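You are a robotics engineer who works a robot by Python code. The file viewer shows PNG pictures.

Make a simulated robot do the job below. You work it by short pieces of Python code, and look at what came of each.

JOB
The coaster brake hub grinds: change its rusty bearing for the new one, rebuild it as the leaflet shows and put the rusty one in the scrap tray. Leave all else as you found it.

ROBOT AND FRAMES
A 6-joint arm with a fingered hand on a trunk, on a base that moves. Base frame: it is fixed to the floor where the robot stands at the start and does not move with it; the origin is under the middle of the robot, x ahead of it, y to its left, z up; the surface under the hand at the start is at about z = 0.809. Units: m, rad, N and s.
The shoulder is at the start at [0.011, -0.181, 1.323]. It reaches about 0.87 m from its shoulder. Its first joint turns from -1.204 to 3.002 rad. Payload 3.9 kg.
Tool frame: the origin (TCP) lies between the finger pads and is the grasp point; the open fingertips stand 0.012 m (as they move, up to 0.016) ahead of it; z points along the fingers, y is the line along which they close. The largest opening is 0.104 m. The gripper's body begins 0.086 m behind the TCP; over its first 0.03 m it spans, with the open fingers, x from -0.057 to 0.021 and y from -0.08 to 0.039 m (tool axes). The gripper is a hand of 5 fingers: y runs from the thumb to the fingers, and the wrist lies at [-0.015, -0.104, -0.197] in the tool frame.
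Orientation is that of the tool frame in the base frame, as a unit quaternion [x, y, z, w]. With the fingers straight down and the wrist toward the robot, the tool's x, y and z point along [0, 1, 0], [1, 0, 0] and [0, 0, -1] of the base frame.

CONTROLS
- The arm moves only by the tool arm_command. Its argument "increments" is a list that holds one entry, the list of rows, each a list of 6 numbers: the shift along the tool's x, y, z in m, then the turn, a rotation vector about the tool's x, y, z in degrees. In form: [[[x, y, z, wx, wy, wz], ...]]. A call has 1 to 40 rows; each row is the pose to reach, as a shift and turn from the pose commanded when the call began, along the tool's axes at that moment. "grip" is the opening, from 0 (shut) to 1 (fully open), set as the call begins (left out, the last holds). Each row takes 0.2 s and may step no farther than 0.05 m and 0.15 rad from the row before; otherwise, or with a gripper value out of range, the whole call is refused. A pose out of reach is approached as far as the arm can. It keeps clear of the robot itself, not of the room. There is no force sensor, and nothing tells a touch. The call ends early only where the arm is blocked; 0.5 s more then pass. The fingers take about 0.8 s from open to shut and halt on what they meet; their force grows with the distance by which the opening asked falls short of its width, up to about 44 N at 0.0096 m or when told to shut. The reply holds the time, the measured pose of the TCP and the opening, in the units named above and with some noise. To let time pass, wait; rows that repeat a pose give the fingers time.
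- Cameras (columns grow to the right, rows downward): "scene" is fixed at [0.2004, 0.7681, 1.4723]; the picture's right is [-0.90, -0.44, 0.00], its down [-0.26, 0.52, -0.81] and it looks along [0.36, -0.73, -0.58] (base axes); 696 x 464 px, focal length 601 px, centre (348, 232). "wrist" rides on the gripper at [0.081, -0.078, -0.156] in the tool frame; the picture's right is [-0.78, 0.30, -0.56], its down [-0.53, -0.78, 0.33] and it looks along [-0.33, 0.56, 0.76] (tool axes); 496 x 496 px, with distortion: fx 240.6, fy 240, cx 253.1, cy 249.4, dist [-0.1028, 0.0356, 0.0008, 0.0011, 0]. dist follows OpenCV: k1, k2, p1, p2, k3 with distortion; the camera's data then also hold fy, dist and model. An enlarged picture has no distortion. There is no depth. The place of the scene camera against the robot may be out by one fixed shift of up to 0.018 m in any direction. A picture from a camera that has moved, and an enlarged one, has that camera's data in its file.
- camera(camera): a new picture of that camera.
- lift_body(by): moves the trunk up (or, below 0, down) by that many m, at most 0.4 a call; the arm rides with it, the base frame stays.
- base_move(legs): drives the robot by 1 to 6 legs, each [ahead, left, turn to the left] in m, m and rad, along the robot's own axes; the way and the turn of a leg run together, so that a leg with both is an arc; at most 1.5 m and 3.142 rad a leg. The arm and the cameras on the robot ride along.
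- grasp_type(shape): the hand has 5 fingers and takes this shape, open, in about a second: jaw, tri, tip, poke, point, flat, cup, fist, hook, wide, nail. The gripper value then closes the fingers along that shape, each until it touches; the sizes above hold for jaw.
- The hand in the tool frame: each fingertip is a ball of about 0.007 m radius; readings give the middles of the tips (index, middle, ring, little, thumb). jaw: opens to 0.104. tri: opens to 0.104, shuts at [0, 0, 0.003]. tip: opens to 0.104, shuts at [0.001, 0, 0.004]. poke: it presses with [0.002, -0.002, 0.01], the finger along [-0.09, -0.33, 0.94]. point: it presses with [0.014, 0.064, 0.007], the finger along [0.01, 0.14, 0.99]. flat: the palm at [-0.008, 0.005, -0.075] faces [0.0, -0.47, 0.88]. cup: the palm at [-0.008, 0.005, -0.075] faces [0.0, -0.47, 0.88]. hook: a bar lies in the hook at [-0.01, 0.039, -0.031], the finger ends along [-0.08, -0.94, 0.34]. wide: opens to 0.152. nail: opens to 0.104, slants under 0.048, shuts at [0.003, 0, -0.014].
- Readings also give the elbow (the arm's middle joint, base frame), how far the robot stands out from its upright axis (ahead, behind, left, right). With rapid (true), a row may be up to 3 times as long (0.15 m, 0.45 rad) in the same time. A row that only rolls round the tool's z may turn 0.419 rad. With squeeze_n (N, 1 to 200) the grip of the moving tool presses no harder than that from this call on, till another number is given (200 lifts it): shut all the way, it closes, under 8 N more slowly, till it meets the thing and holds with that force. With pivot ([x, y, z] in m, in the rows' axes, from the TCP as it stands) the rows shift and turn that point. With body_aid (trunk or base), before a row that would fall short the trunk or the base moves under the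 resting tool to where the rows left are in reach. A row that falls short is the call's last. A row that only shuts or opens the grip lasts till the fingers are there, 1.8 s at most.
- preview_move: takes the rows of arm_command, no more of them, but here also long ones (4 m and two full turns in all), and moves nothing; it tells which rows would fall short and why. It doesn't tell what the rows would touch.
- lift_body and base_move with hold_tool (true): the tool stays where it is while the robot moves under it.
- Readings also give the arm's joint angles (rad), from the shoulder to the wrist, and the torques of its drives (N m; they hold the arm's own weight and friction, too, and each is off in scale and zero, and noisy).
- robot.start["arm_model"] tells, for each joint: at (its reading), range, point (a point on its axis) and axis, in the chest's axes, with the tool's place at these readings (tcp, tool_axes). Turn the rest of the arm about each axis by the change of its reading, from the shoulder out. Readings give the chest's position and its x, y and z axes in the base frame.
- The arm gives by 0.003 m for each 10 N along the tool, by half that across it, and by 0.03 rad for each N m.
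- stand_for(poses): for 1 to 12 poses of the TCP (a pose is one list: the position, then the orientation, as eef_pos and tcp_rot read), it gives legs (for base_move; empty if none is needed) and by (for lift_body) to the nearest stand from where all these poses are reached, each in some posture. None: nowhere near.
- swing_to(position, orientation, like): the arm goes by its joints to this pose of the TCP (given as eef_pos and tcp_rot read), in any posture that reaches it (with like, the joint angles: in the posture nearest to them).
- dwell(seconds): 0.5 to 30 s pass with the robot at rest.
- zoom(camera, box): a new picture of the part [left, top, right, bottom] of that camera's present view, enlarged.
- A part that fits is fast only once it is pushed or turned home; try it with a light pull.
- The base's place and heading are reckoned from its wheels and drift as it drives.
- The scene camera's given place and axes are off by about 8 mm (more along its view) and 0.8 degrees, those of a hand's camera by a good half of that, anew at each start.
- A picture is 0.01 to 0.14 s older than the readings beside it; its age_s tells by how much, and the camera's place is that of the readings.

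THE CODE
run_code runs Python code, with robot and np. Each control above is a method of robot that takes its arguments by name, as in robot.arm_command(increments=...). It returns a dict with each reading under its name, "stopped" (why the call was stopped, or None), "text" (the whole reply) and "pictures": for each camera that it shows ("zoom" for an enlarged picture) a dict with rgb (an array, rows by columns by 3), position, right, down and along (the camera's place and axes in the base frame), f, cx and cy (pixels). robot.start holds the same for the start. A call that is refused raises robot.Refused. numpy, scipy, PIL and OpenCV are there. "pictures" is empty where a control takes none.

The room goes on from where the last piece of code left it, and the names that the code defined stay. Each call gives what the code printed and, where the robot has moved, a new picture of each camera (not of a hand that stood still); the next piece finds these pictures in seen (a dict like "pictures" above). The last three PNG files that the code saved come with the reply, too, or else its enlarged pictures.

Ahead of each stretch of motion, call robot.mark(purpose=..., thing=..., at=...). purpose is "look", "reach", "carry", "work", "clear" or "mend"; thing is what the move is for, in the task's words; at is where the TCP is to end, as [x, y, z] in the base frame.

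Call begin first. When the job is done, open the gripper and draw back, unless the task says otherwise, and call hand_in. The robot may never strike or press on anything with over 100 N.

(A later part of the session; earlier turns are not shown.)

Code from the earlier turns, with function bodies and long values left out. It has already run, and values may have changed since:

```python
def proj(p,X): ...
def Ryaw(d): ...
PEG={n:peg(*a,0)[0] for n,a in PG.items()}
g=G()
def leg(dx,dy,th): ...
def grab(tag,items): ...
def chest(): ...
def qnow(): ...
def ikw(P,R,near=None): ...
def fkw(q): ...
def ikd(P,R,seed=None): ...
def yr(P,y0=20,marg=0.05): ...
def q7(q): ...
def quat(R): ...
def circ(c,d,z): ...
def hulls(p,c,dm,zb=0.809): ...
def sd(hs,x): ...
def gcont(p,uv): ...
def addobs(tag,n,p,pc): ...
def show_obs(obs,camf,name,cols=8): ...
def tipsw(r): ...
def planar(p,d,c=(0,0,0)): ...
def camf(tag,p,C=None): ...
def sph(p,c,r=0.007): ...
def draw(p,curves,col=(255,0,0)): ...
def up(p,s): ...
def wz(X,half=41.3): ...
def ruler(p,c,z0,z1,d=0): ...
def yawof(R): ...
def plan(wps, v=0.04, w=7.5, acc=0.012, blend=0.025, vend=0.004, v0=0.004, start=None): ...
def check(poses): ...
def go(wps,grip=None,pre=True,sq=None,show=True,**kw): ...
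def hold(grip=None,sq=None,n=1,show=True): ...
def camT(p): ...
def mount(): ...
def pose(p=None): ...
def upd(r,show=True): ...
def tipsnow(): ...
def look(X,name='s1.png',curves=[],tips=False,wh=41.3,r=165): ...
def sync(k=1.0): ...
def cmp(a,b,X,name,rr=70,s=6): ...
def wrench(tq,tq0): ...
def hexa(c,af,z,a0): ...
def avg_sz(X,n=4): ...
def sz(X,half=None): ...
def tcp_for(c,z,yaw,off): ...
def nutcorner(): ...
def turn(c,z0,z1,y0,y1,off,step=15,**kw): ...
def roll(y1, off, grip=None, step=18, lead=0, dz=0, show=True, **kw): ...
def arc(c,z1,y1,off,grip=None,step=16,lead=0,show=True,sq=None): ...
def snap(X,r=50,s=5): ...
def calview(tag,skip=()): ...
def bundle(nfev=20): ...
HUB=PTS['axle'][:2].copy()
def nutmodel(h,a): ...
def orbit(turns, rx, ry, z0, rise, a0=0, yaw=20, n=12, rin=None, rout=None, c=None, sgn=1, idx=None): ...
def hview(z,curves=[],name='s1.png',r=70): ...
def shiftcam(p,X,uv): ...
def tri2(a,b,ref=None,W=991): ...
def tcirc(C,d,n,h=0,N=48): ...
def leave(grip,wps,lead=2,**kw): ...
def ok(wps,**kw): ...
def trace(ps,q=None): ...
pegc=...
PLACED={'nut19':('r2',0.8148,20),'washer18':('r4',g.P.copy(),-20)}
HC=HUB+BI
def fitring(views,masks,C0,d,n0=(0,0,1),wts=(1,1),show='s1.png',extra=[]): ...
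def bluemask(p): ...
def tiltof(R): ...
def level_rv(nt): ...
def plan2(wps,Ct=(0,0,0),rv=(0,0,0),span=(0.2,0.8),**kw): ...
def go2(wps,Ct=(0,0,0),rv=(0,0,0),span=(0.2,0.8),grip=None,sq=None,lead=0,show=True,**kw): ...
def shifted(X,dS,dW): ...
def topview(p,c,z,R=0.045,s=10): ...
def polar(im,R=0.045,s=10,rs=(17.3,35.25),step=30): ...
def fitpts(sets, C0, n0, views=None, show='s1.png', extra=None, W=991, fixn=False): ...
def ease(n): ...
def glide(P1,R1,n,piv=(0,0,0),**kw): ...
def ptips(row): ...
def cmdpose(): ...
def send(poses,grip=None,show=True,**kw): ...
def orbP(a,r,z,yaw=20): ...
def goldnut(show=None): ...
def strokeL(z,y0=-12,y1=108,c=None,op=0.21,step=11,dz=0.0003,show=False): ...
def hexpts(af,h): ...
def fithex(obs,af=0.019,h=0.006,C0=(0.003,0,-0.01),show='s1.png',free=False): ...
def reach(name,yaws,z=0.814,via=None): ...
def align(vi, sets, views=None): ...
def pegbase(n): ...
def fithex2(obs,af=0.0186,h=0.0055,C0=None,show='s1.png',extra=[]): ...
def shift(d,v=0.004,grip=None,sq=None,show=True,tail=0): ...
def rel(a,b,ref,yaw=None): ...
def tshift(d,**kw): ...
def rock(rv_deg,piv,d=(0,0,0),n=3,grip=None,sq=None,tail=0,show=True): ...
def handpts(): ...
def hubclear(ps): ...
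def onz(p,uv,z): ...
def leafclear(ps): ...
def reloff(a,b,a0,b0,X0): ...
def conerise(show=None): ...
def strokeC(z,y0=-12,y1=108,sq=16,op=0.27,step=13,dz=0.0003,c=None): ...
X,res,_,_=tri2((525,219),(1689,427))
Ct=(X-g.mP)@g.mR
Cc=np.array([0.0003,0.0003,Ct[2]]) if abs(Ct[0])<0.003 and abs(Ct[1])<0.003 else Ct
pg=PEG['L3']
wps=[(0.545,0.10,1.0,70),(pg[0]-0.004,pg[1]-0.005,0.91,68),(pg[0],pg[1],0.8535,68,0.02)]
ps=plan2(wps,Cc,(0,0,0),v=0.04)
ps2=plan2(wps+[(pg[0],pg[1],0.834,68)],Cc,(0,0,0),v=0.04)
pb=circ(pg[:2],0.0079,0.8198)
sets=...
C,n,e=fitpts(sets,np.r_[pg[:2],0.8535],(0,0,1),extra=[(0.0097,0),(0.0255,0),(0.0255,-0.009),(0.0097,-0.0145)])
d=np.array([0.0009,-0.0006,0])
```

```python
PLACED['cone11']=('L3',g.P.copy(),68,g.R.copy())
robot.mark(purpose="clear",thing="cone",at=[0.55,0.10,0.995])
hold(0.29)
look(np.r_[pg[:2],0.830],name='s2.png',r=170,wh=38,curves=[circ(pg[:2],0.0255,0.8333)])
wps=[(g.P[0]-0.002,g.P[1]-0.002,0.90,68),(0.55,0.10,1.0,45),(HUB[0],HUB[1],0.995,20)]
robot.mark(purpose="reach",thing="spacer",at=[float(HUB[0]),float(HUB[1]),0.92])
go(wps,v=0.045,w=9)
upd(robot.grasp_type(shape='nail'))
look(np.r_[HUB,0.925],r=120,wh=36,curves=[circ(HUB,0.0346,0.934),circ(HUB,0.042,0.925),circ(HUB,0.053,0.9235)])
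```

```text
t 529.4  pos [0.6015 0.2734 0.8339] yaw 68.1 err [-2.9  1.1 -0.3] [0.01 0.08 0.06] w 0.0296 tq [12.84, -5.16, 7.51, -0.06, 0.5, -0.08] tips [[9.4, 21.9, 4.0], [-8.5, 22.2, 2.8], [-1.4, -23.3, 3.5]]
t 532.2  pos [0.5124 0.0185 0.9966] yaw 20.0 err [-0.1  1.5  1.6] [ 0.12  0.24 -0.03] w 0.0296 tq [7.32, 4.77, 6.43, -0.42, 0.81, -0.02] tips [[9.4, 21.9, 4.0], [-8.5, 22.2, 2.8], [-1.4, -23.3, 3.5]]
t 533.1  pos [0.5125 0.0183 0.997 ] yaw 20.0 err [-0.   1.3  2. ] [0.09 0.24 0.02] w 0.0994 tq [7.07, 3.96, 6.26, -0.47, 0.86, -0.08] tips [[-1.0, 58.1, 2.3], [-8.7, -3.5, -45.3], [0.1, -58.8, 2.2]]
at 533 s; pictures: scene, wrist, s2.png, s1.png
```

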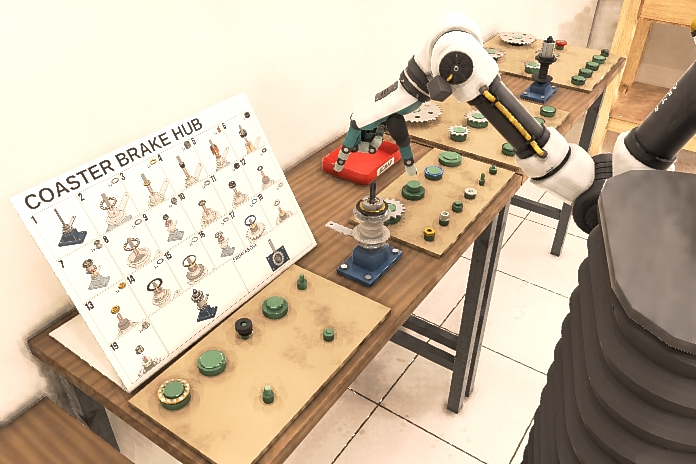

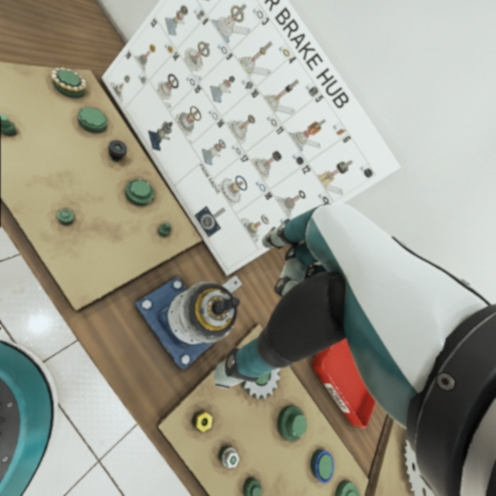

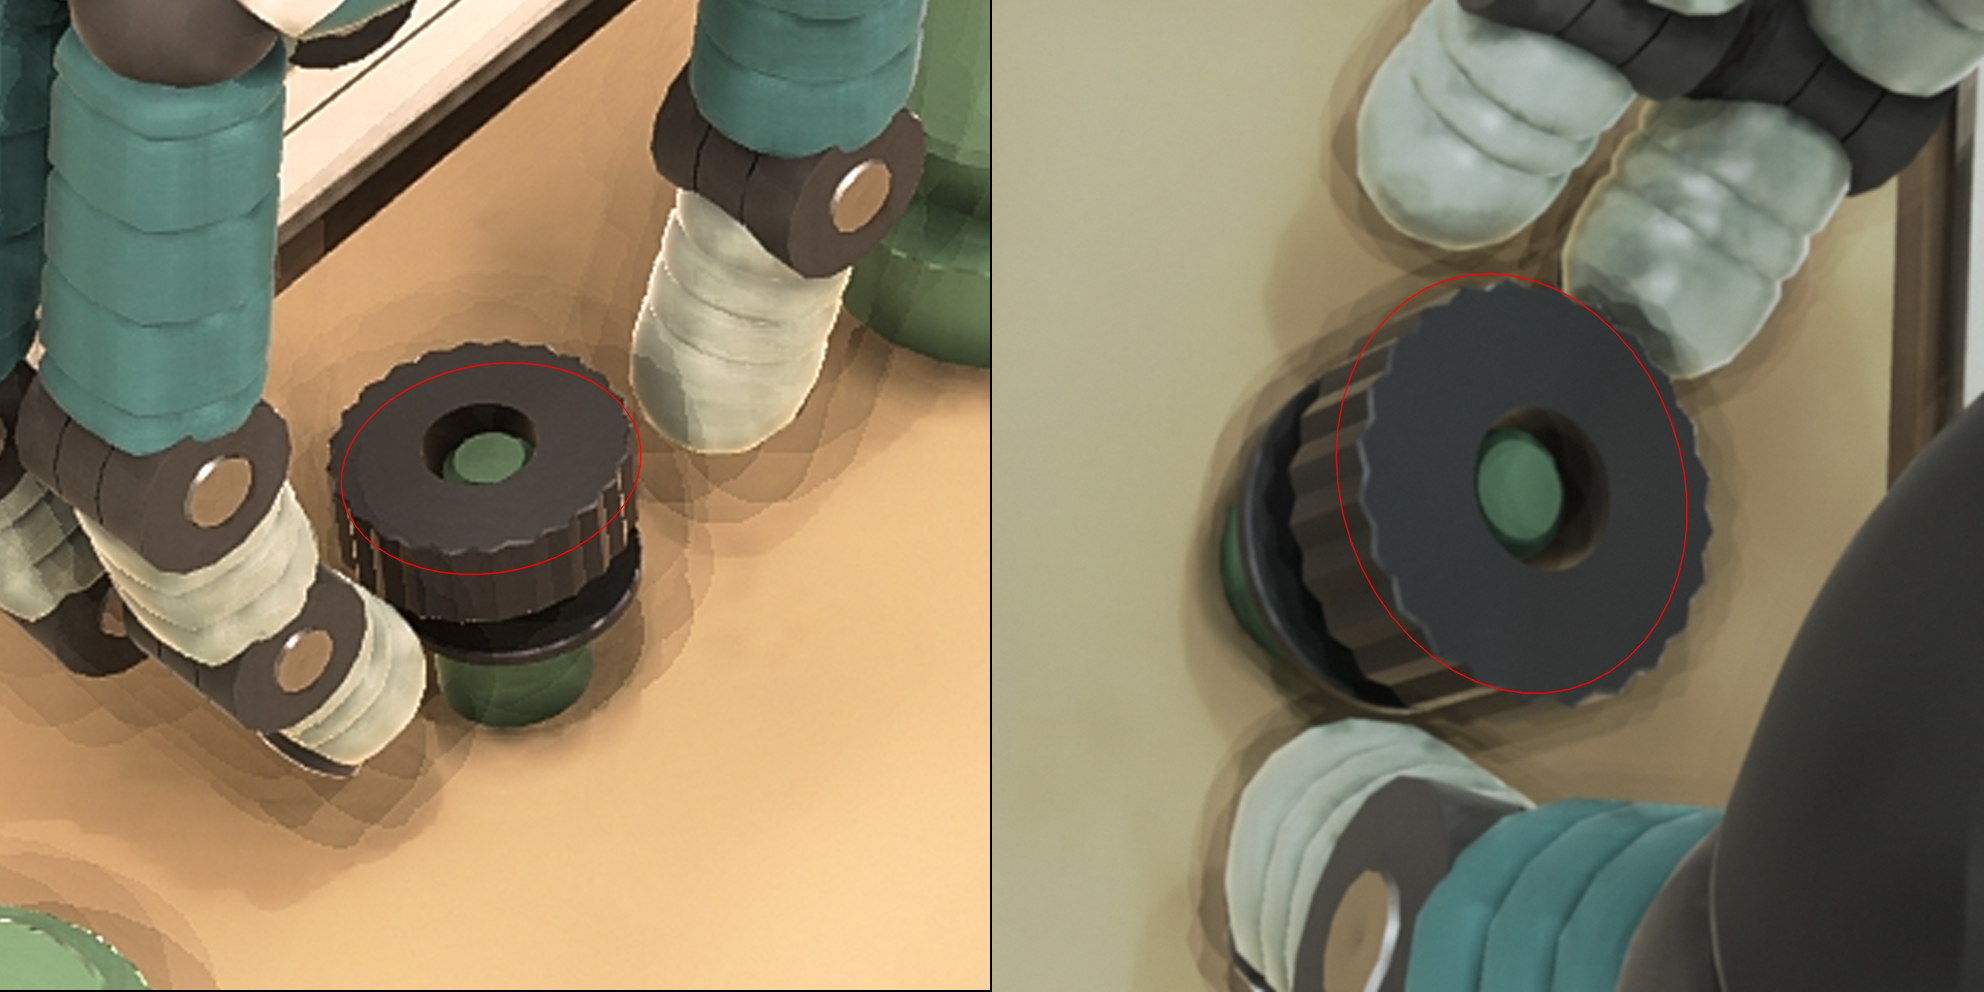

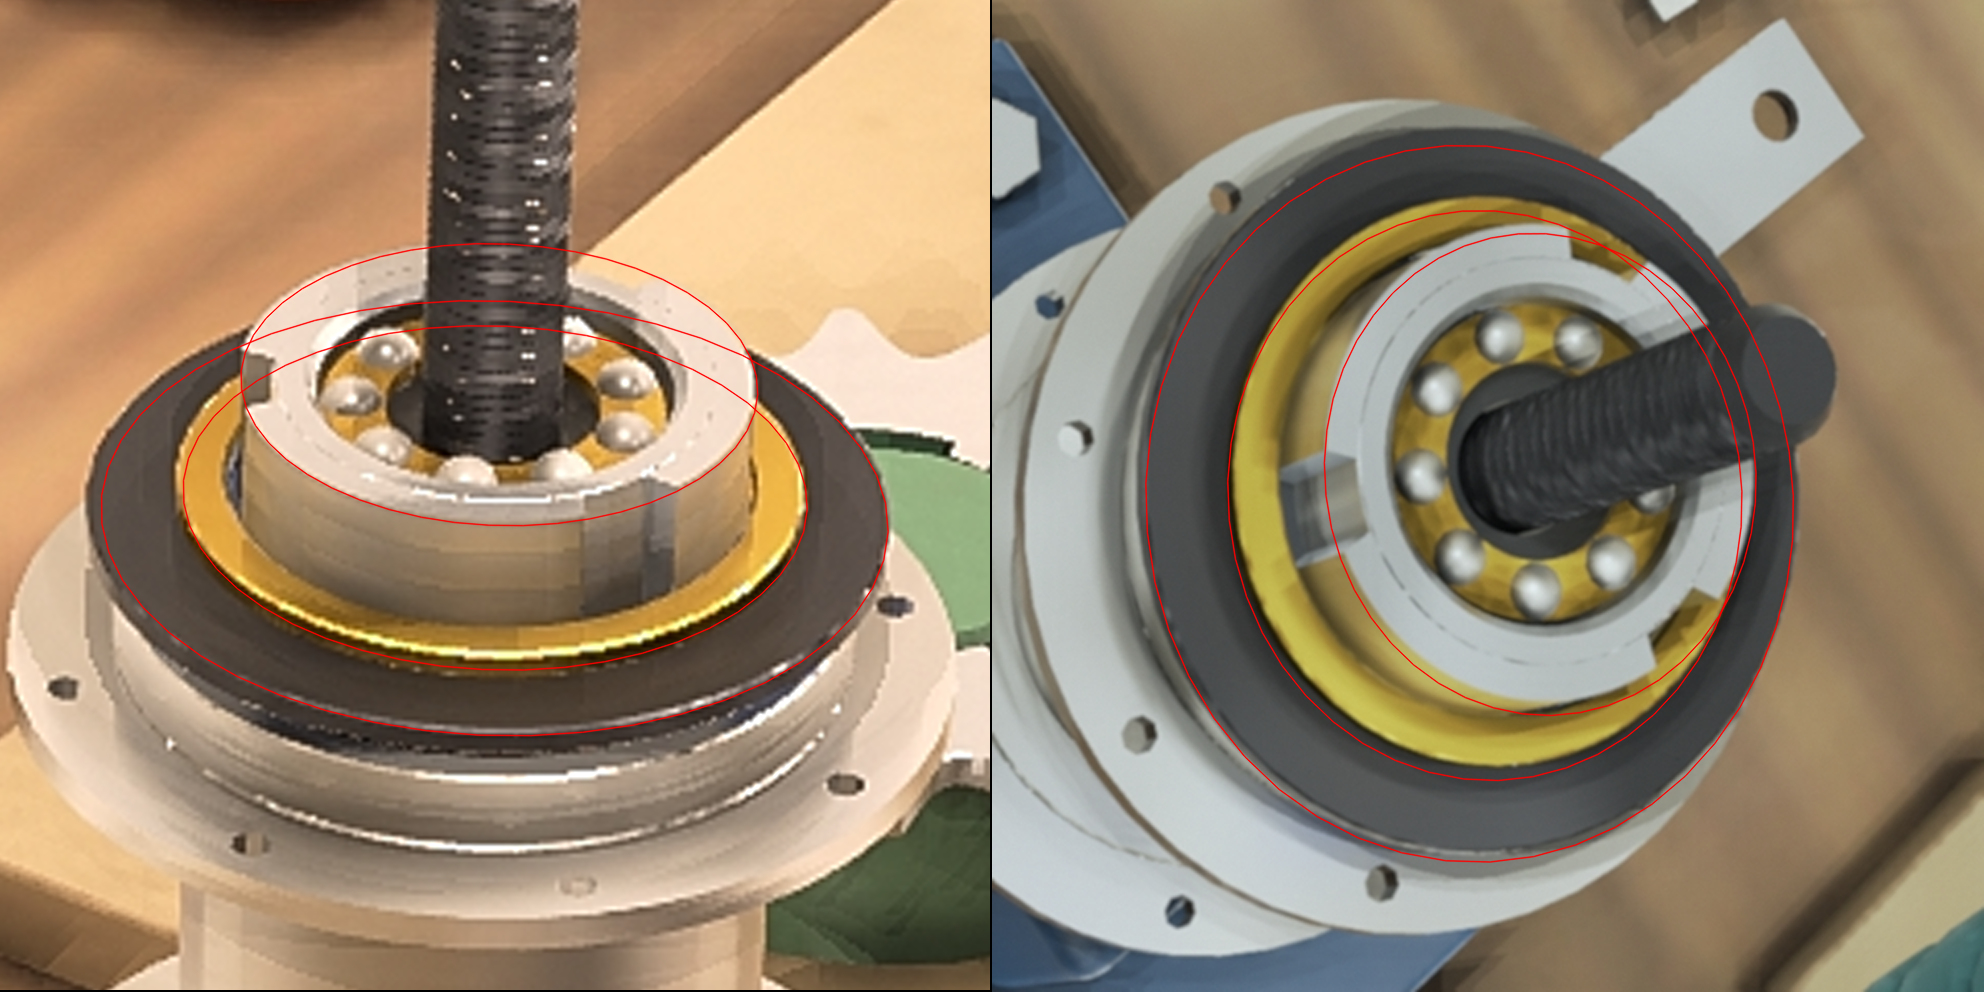

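```python
Cs=np.array([0.0017,-0.0003,-0.0055]);rvS=np.radians([-1.5,6,0])
wps=[(HC[0],HC[1],0.975,20,0.012),(HC[0],HC[1],0.9285,20,0.010)]
go2(wps,Cs,rvS,(0.0,0.35),grip=0.40,v=0.012,blend=0.002)
look(np.r_[HUB,0.928],r=150,wh=46,tips=False)
```

```text
t 535.9  pos [0.5128 0.0153 0.9223] yaw 20.0 err [-0.7  0.3 -0.6] [-0.01  0.03  0.04] w 0.0423 tq [6.33, 5.15, 6.82, -0.61, 0.96, -0.03] tips [[1.3, 27.6, -14.9], [-8.2, -3.8, -46.5], [0.6, -29.4, -14.2]]
at 536 s; pictures: scene, wrist, s1.png
```

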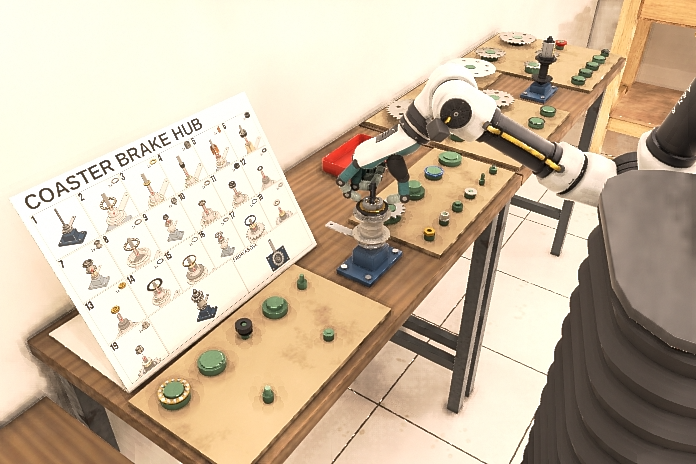

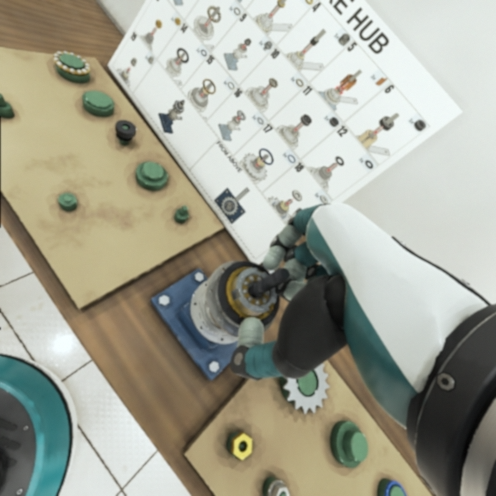

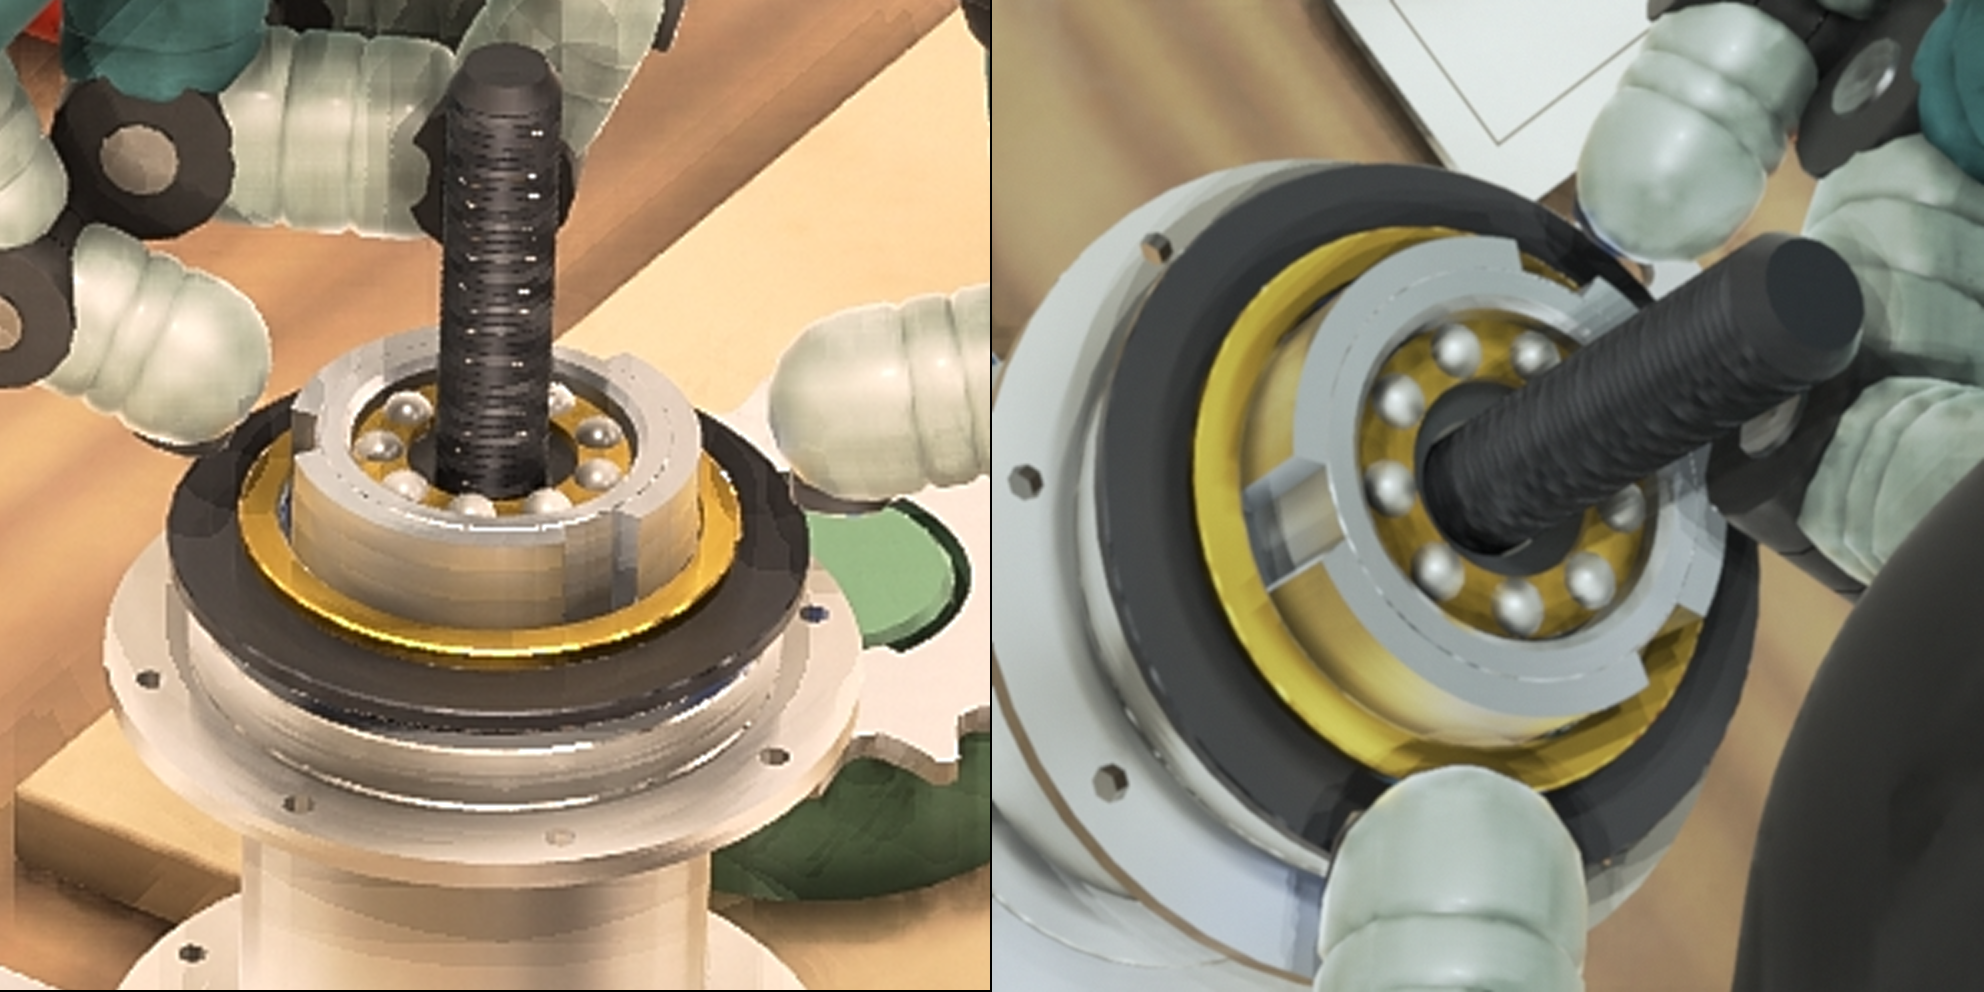

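```python
def alignhub(ps,pw):
    # ps, pw: sheet pixels of the axle's top centre
    for vi,q in((0,ps),(1,pw)):
        p=dict(g.views[vi]);u=proj(p,np.r_[HUB,0.970][None])[0];d=np.array(q)-[991*vi,0]-u;p['cx']+=d[0];p['cy']+=d[1];g.views[vi]=p;print('shift',d.round(1))
alignhub((506,66),(1812,293))
ref=np.r_[HUB,0.9238]
for nm,a,b in(('index',(188,360),(1668,172)),('thumb',(855,413),(1452,896))):print(nm,rel(a,b,ref))
sets=[(0,0.0423,0,[(238,505),(262,572),(340,627),(480,652),(620,638),(715,585),(740,520),(262,450),(715,470)]),
      (1,0.0423,0,[(1196,450),(1215,350),(1290,265),(1410,227),(1225,590),(1300,705),(1380,762),(1570,788),(1660,730),(1700,640)])]
C,n,e=fitpts(sets,np.r_[HUB,0.9258],(0,0,1),show=None);print('spacer',((C-ref)@Ryaw(20)*1e3).round(1),n.round(3),e)
sets=[(0,0.054,0,[(168,520),(195,600),(300,675),(480,712),(660,690),(775,625),(808,545),(215,440),(760,450)]),
      (1,0.054,0,[(1108,470),(1135,350),(1230,225),(1380,164),(1520,190),(1140,620),(1230,765),(1650,830),(1735,700),(1758,570)])]
C2,n2,e=fitpts(sets,np.r_[HUB,0.9238],(0,0,1),show='s1.png');print('cap',((C2-ref)@Ryaw(20)*1e3).round(1),n2.round(3),e)
```

```text
shift [-5.1 -0. ]
shift [-16.7   6.5]
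index (array([ -3.2,  26.2, -13.7]), array([0.36, 0.36]))
thumb (array([ -3.5, -29.9, -12.7]), array([0.21, 0.21]))
spacer [-0.5  0.5 -2.1] [0.016 0.005 1.   ] 0.39411262738352226
cap [-0.9  0.5  0.3] [ 0.005 -0.021  1.   ] 0.46039102486789135
at 536 s; pictures: s1.png
```

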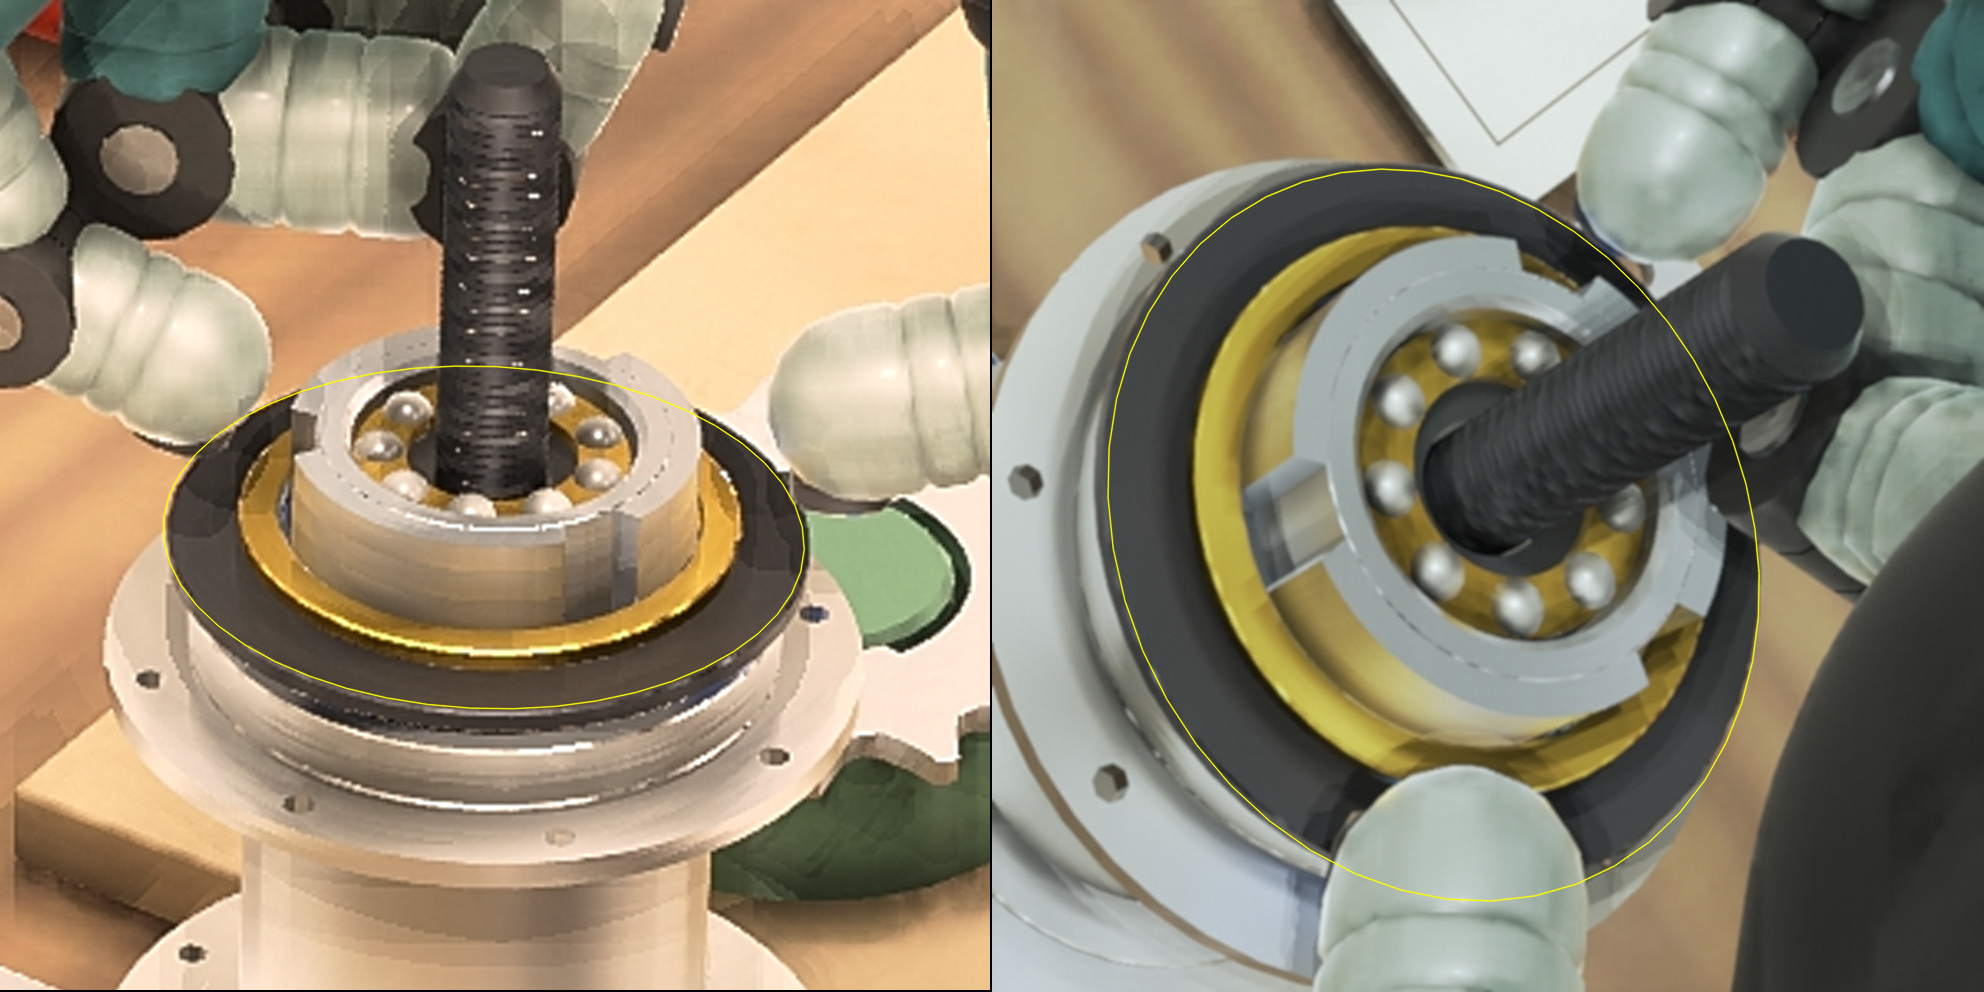

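```python
d=Ryaw(20)@np.array([0.0016,0.0018,0])
send([(g.P+d*min(1,h/0.003)-[0,0,h],g.R) for h in (0.0012,0.003,0.0048,0.0062)])
look(np.r_[HUB,0.928],name='s2.png',r=150,wh=46)
hold(0,5)
look(np.r_[HUB,0.928],r=150,wh=46)
```

```text
t 537.4  pos [0.5119 0.0187 0.9178] yaw 20.0 err [-2.7  1.6  1.1] [-0.09 -0.02  0.07] w 0.0422 tq [5.98, 5.89, 6.81, -0.33, 0.76, -0.11] tips [[1.3, 27.6, -14.9], [-8.2, -3.8, -46.5], [0.6, -29.4, -14.2]]
t 538.1  pos [0.5118 0.0188 0.918 ] yaw 20.0 err [-2.8  1.7  1.3] [-0.1   0.    0.06] w 0.0362 tq [5.98, 5.56, 6.75, -0.49, 0.55, -0.06] tips [[1.8, 24.3, -13.3], [-8.7, -4.7, -48.4], [2.1, -27.2, -15.7]]
at 538 s; pictures: scene, wrist, s2.png, s1.png
```

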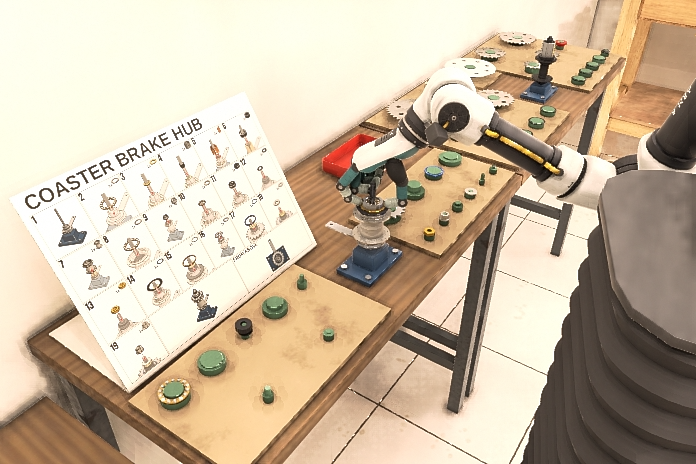

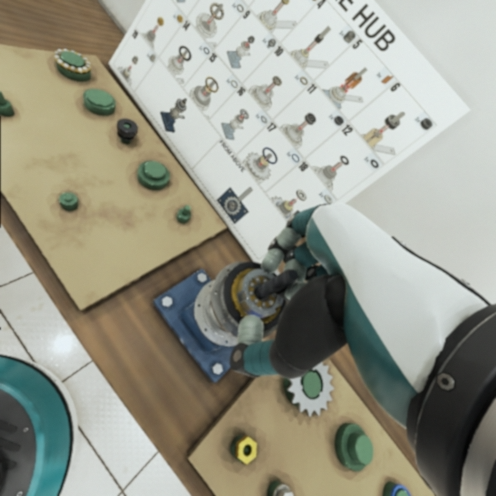

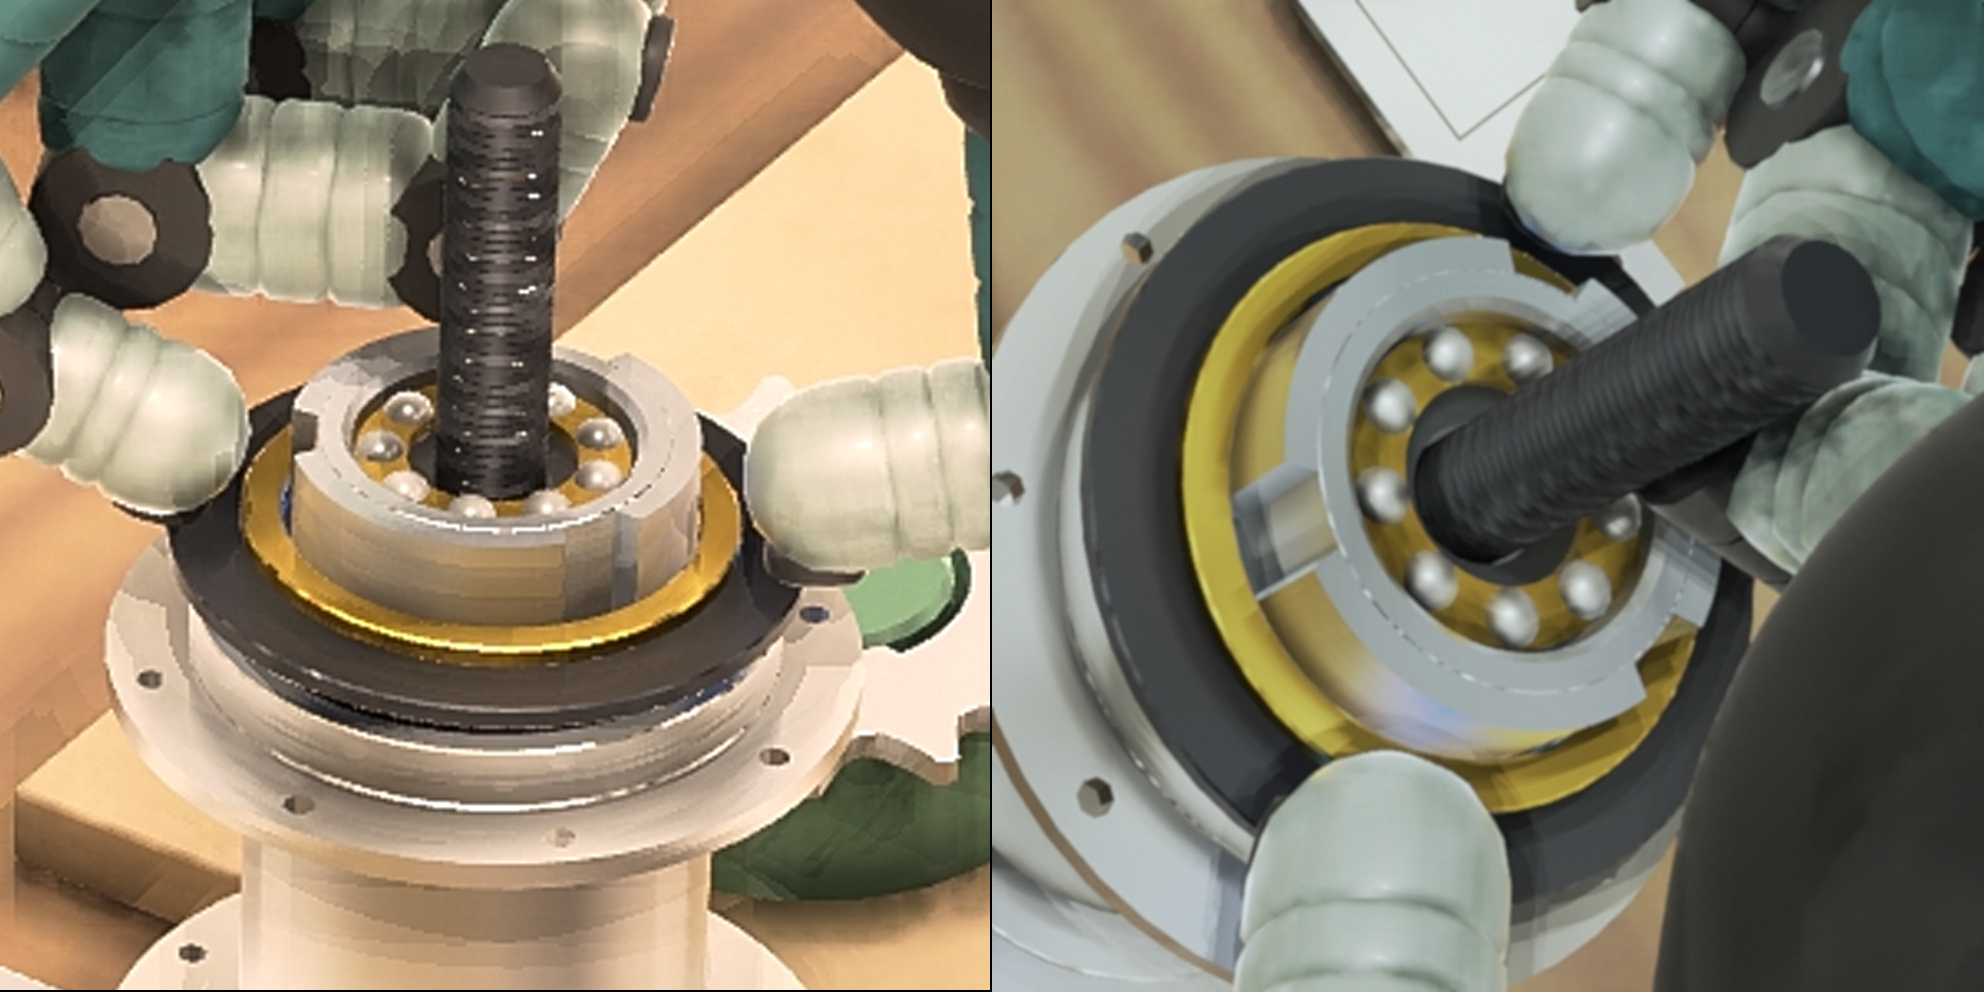

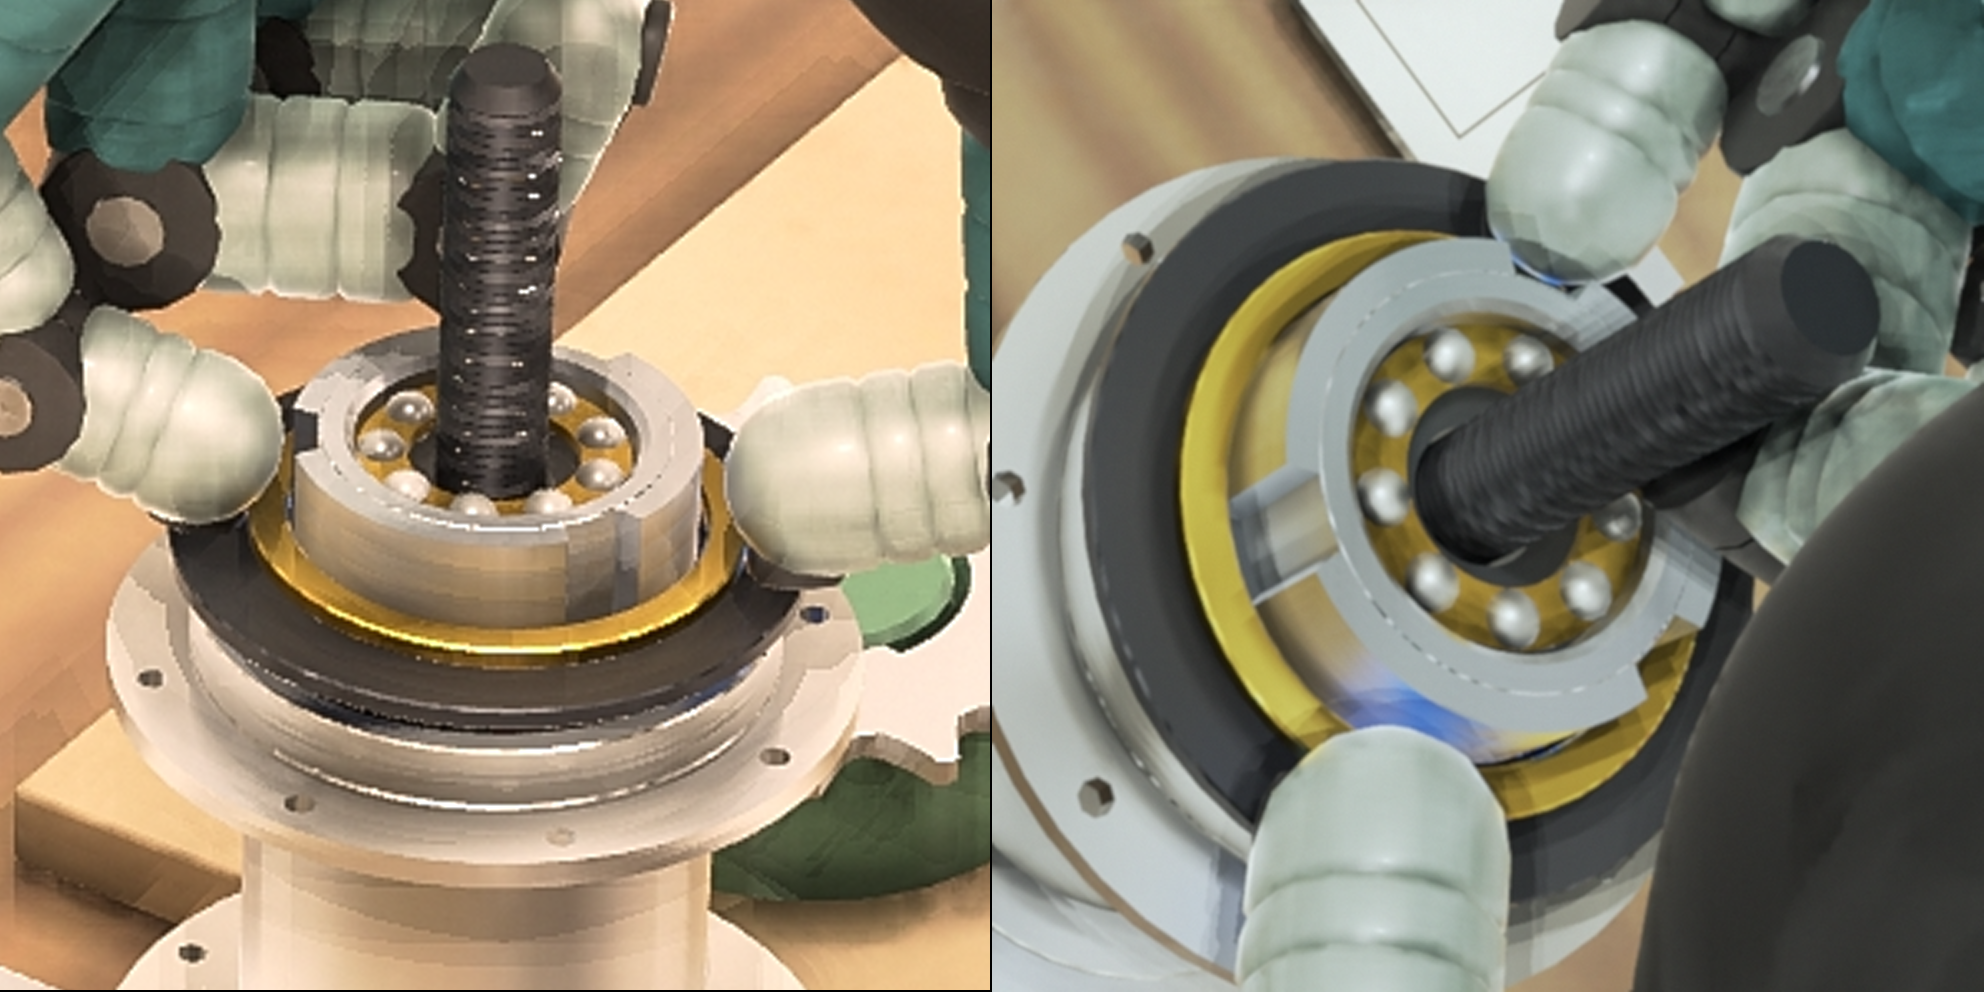

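```python
robot.mark(purpose="carry",thing="spacer",at=[float(PEG['R4'][0]),float(PEG['R4'][1]),0.815])
d=Ryaw(20)@np.array([-0.0002,0.0003,0])
send([(g.P+d*min(1,h/0.004)+[0,0,h],g.R) for h in (0.001,0.003,0.006,0.009,0.013,0.019,0.027,0.036,0.045,0.053,0.058,0.060)])
look(np.r_[HUB,0.978],r=150,wh=46)
```

```text
t 541.0  pos [0.5128 0.0175 0.9769] yaw 19.9 err [-2.2  0.5  0.2] [-0.13  0.01 -0.  ] w 0.0348 tq [6.95, 7.02, 6.64, -0.48, 0.88, -0.04] tips [[1.6, 24.4, -13.2], [-9.4, -2.7, -57.0], [2.1, -27.2, -15.7]]
at 541 s; pictures: scene, wrist, s1.png
```

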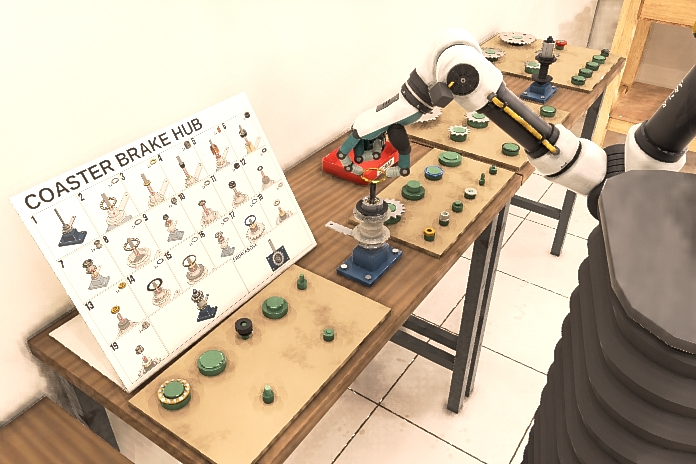

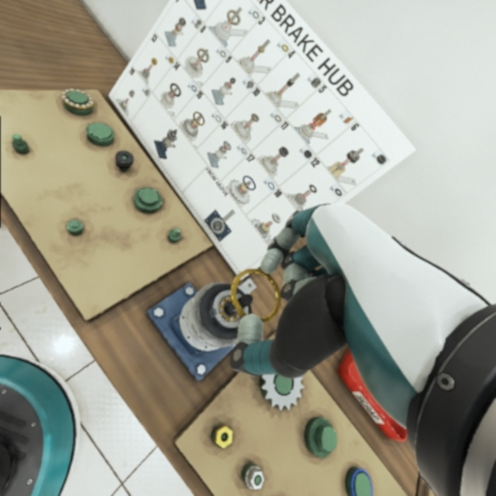

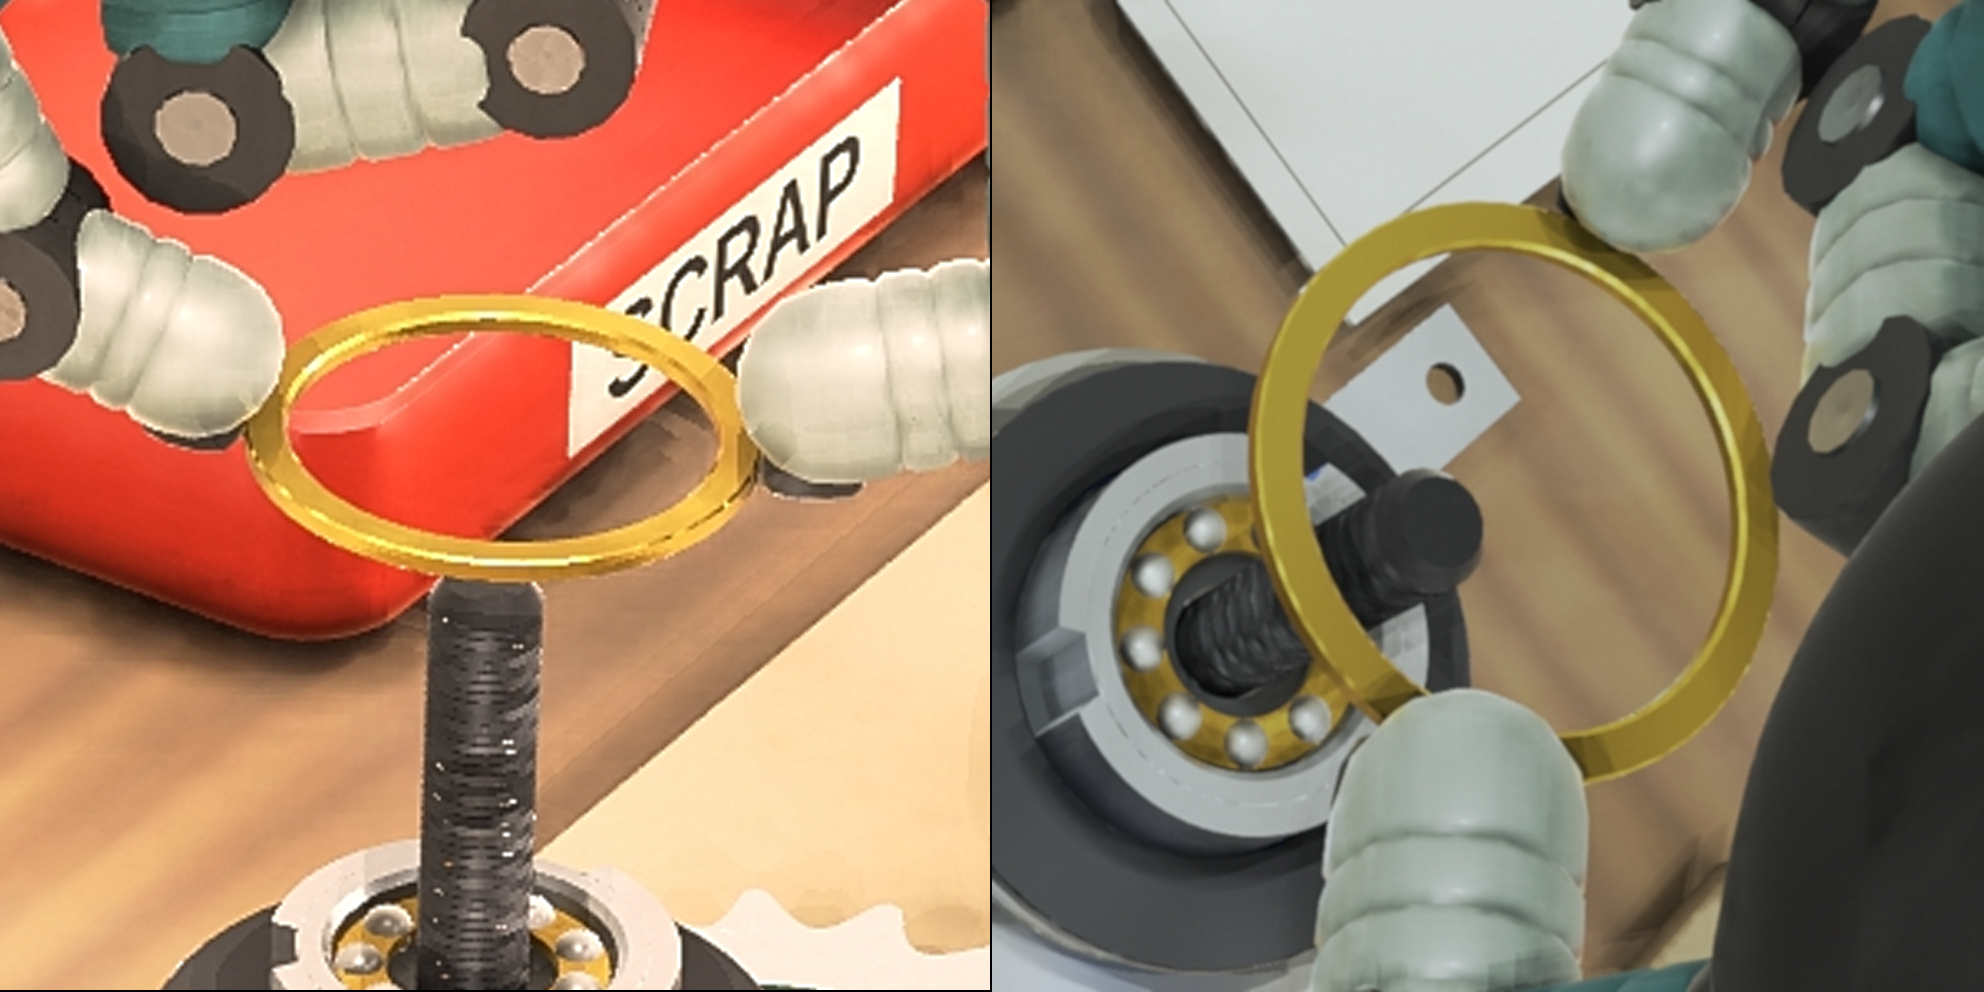

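```python
sets=[(0,0.0423,0,[(247,425),(275,500),(380,552),(510,567),(640,548),(735,492),(758,445),(300,338),(400,302),(490,293),(600,306),(700,350)]),
      (1,0.0423,0,[(1256,440),(1272,340),(1345,245),(1480,201),(1700,305),(1762,430),(1778,540),(1745,680),(1660,757),(1590,783),(1290,590),(1350,685)])]
C,n,e=fitpts(sets,np.r_[HUB,0.984],(0,0,1),show=None);Csp=(C-g.mP)@g.mR;nsp=n@g.mR;print(Csp*1e3,n,nsp,e,np.degrees(level_rv(nsp)),np.degrees(tiltof(g.R)))
pg=PEG['R4'];rvS2=level_rv(nsp)
wps=[(0.515,-0.07,0.992,10),(0.515,-0.30,0.92,-10),(pg[0],pg[1]+0.004,0.865,-10),(pg[0],pg[1],0.832,-10,0.015)]
ps=plan2(wps,Csp,rvS2,v=0.04);ps2=plan2(wps+[(pg[0],pg[1],0.821,-10)],Csp,rvS2,v=0.04)
print(len(ps),check(ps2),trace(ps2)[:3])
if not check(ps2):
    go2(wps,Csp,rvS2,v=0.04)
    look(np.r_[pg[:2],0.827],curves=pegc('R4'),r=120,wh=46)
```

```text
[-0.3549 -0.6316 -7.0423] [-0.0007  0.0214  0.9998] [ 0.1226  0.0319 -0.9919] 0.23356855230561344 [-1.8316  7.0458  0.    ] [-1.4959  6.001  -0.0784]
16 None (np.float64(9.100209298908995e-05), np.float64(0.2756483789327303), np.float64(0.46748151383196207))
t 544.7  pos [ 0.5039 -0.39    0.825 ] yaw -10.1 err [-0.4 -0.5 -0.1] [0.1  0.09 0.01] w 0.0348 tq [2.93, 24.12, 2.73, -0.77, 1.02, -0.04] tips [[1.5, 24.2, -13.4], [-9.4, -2.7, -57.0], [3.1, -26.6, -14.1]]
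at 545 s; pictures: scene, wrist, s1.png
```

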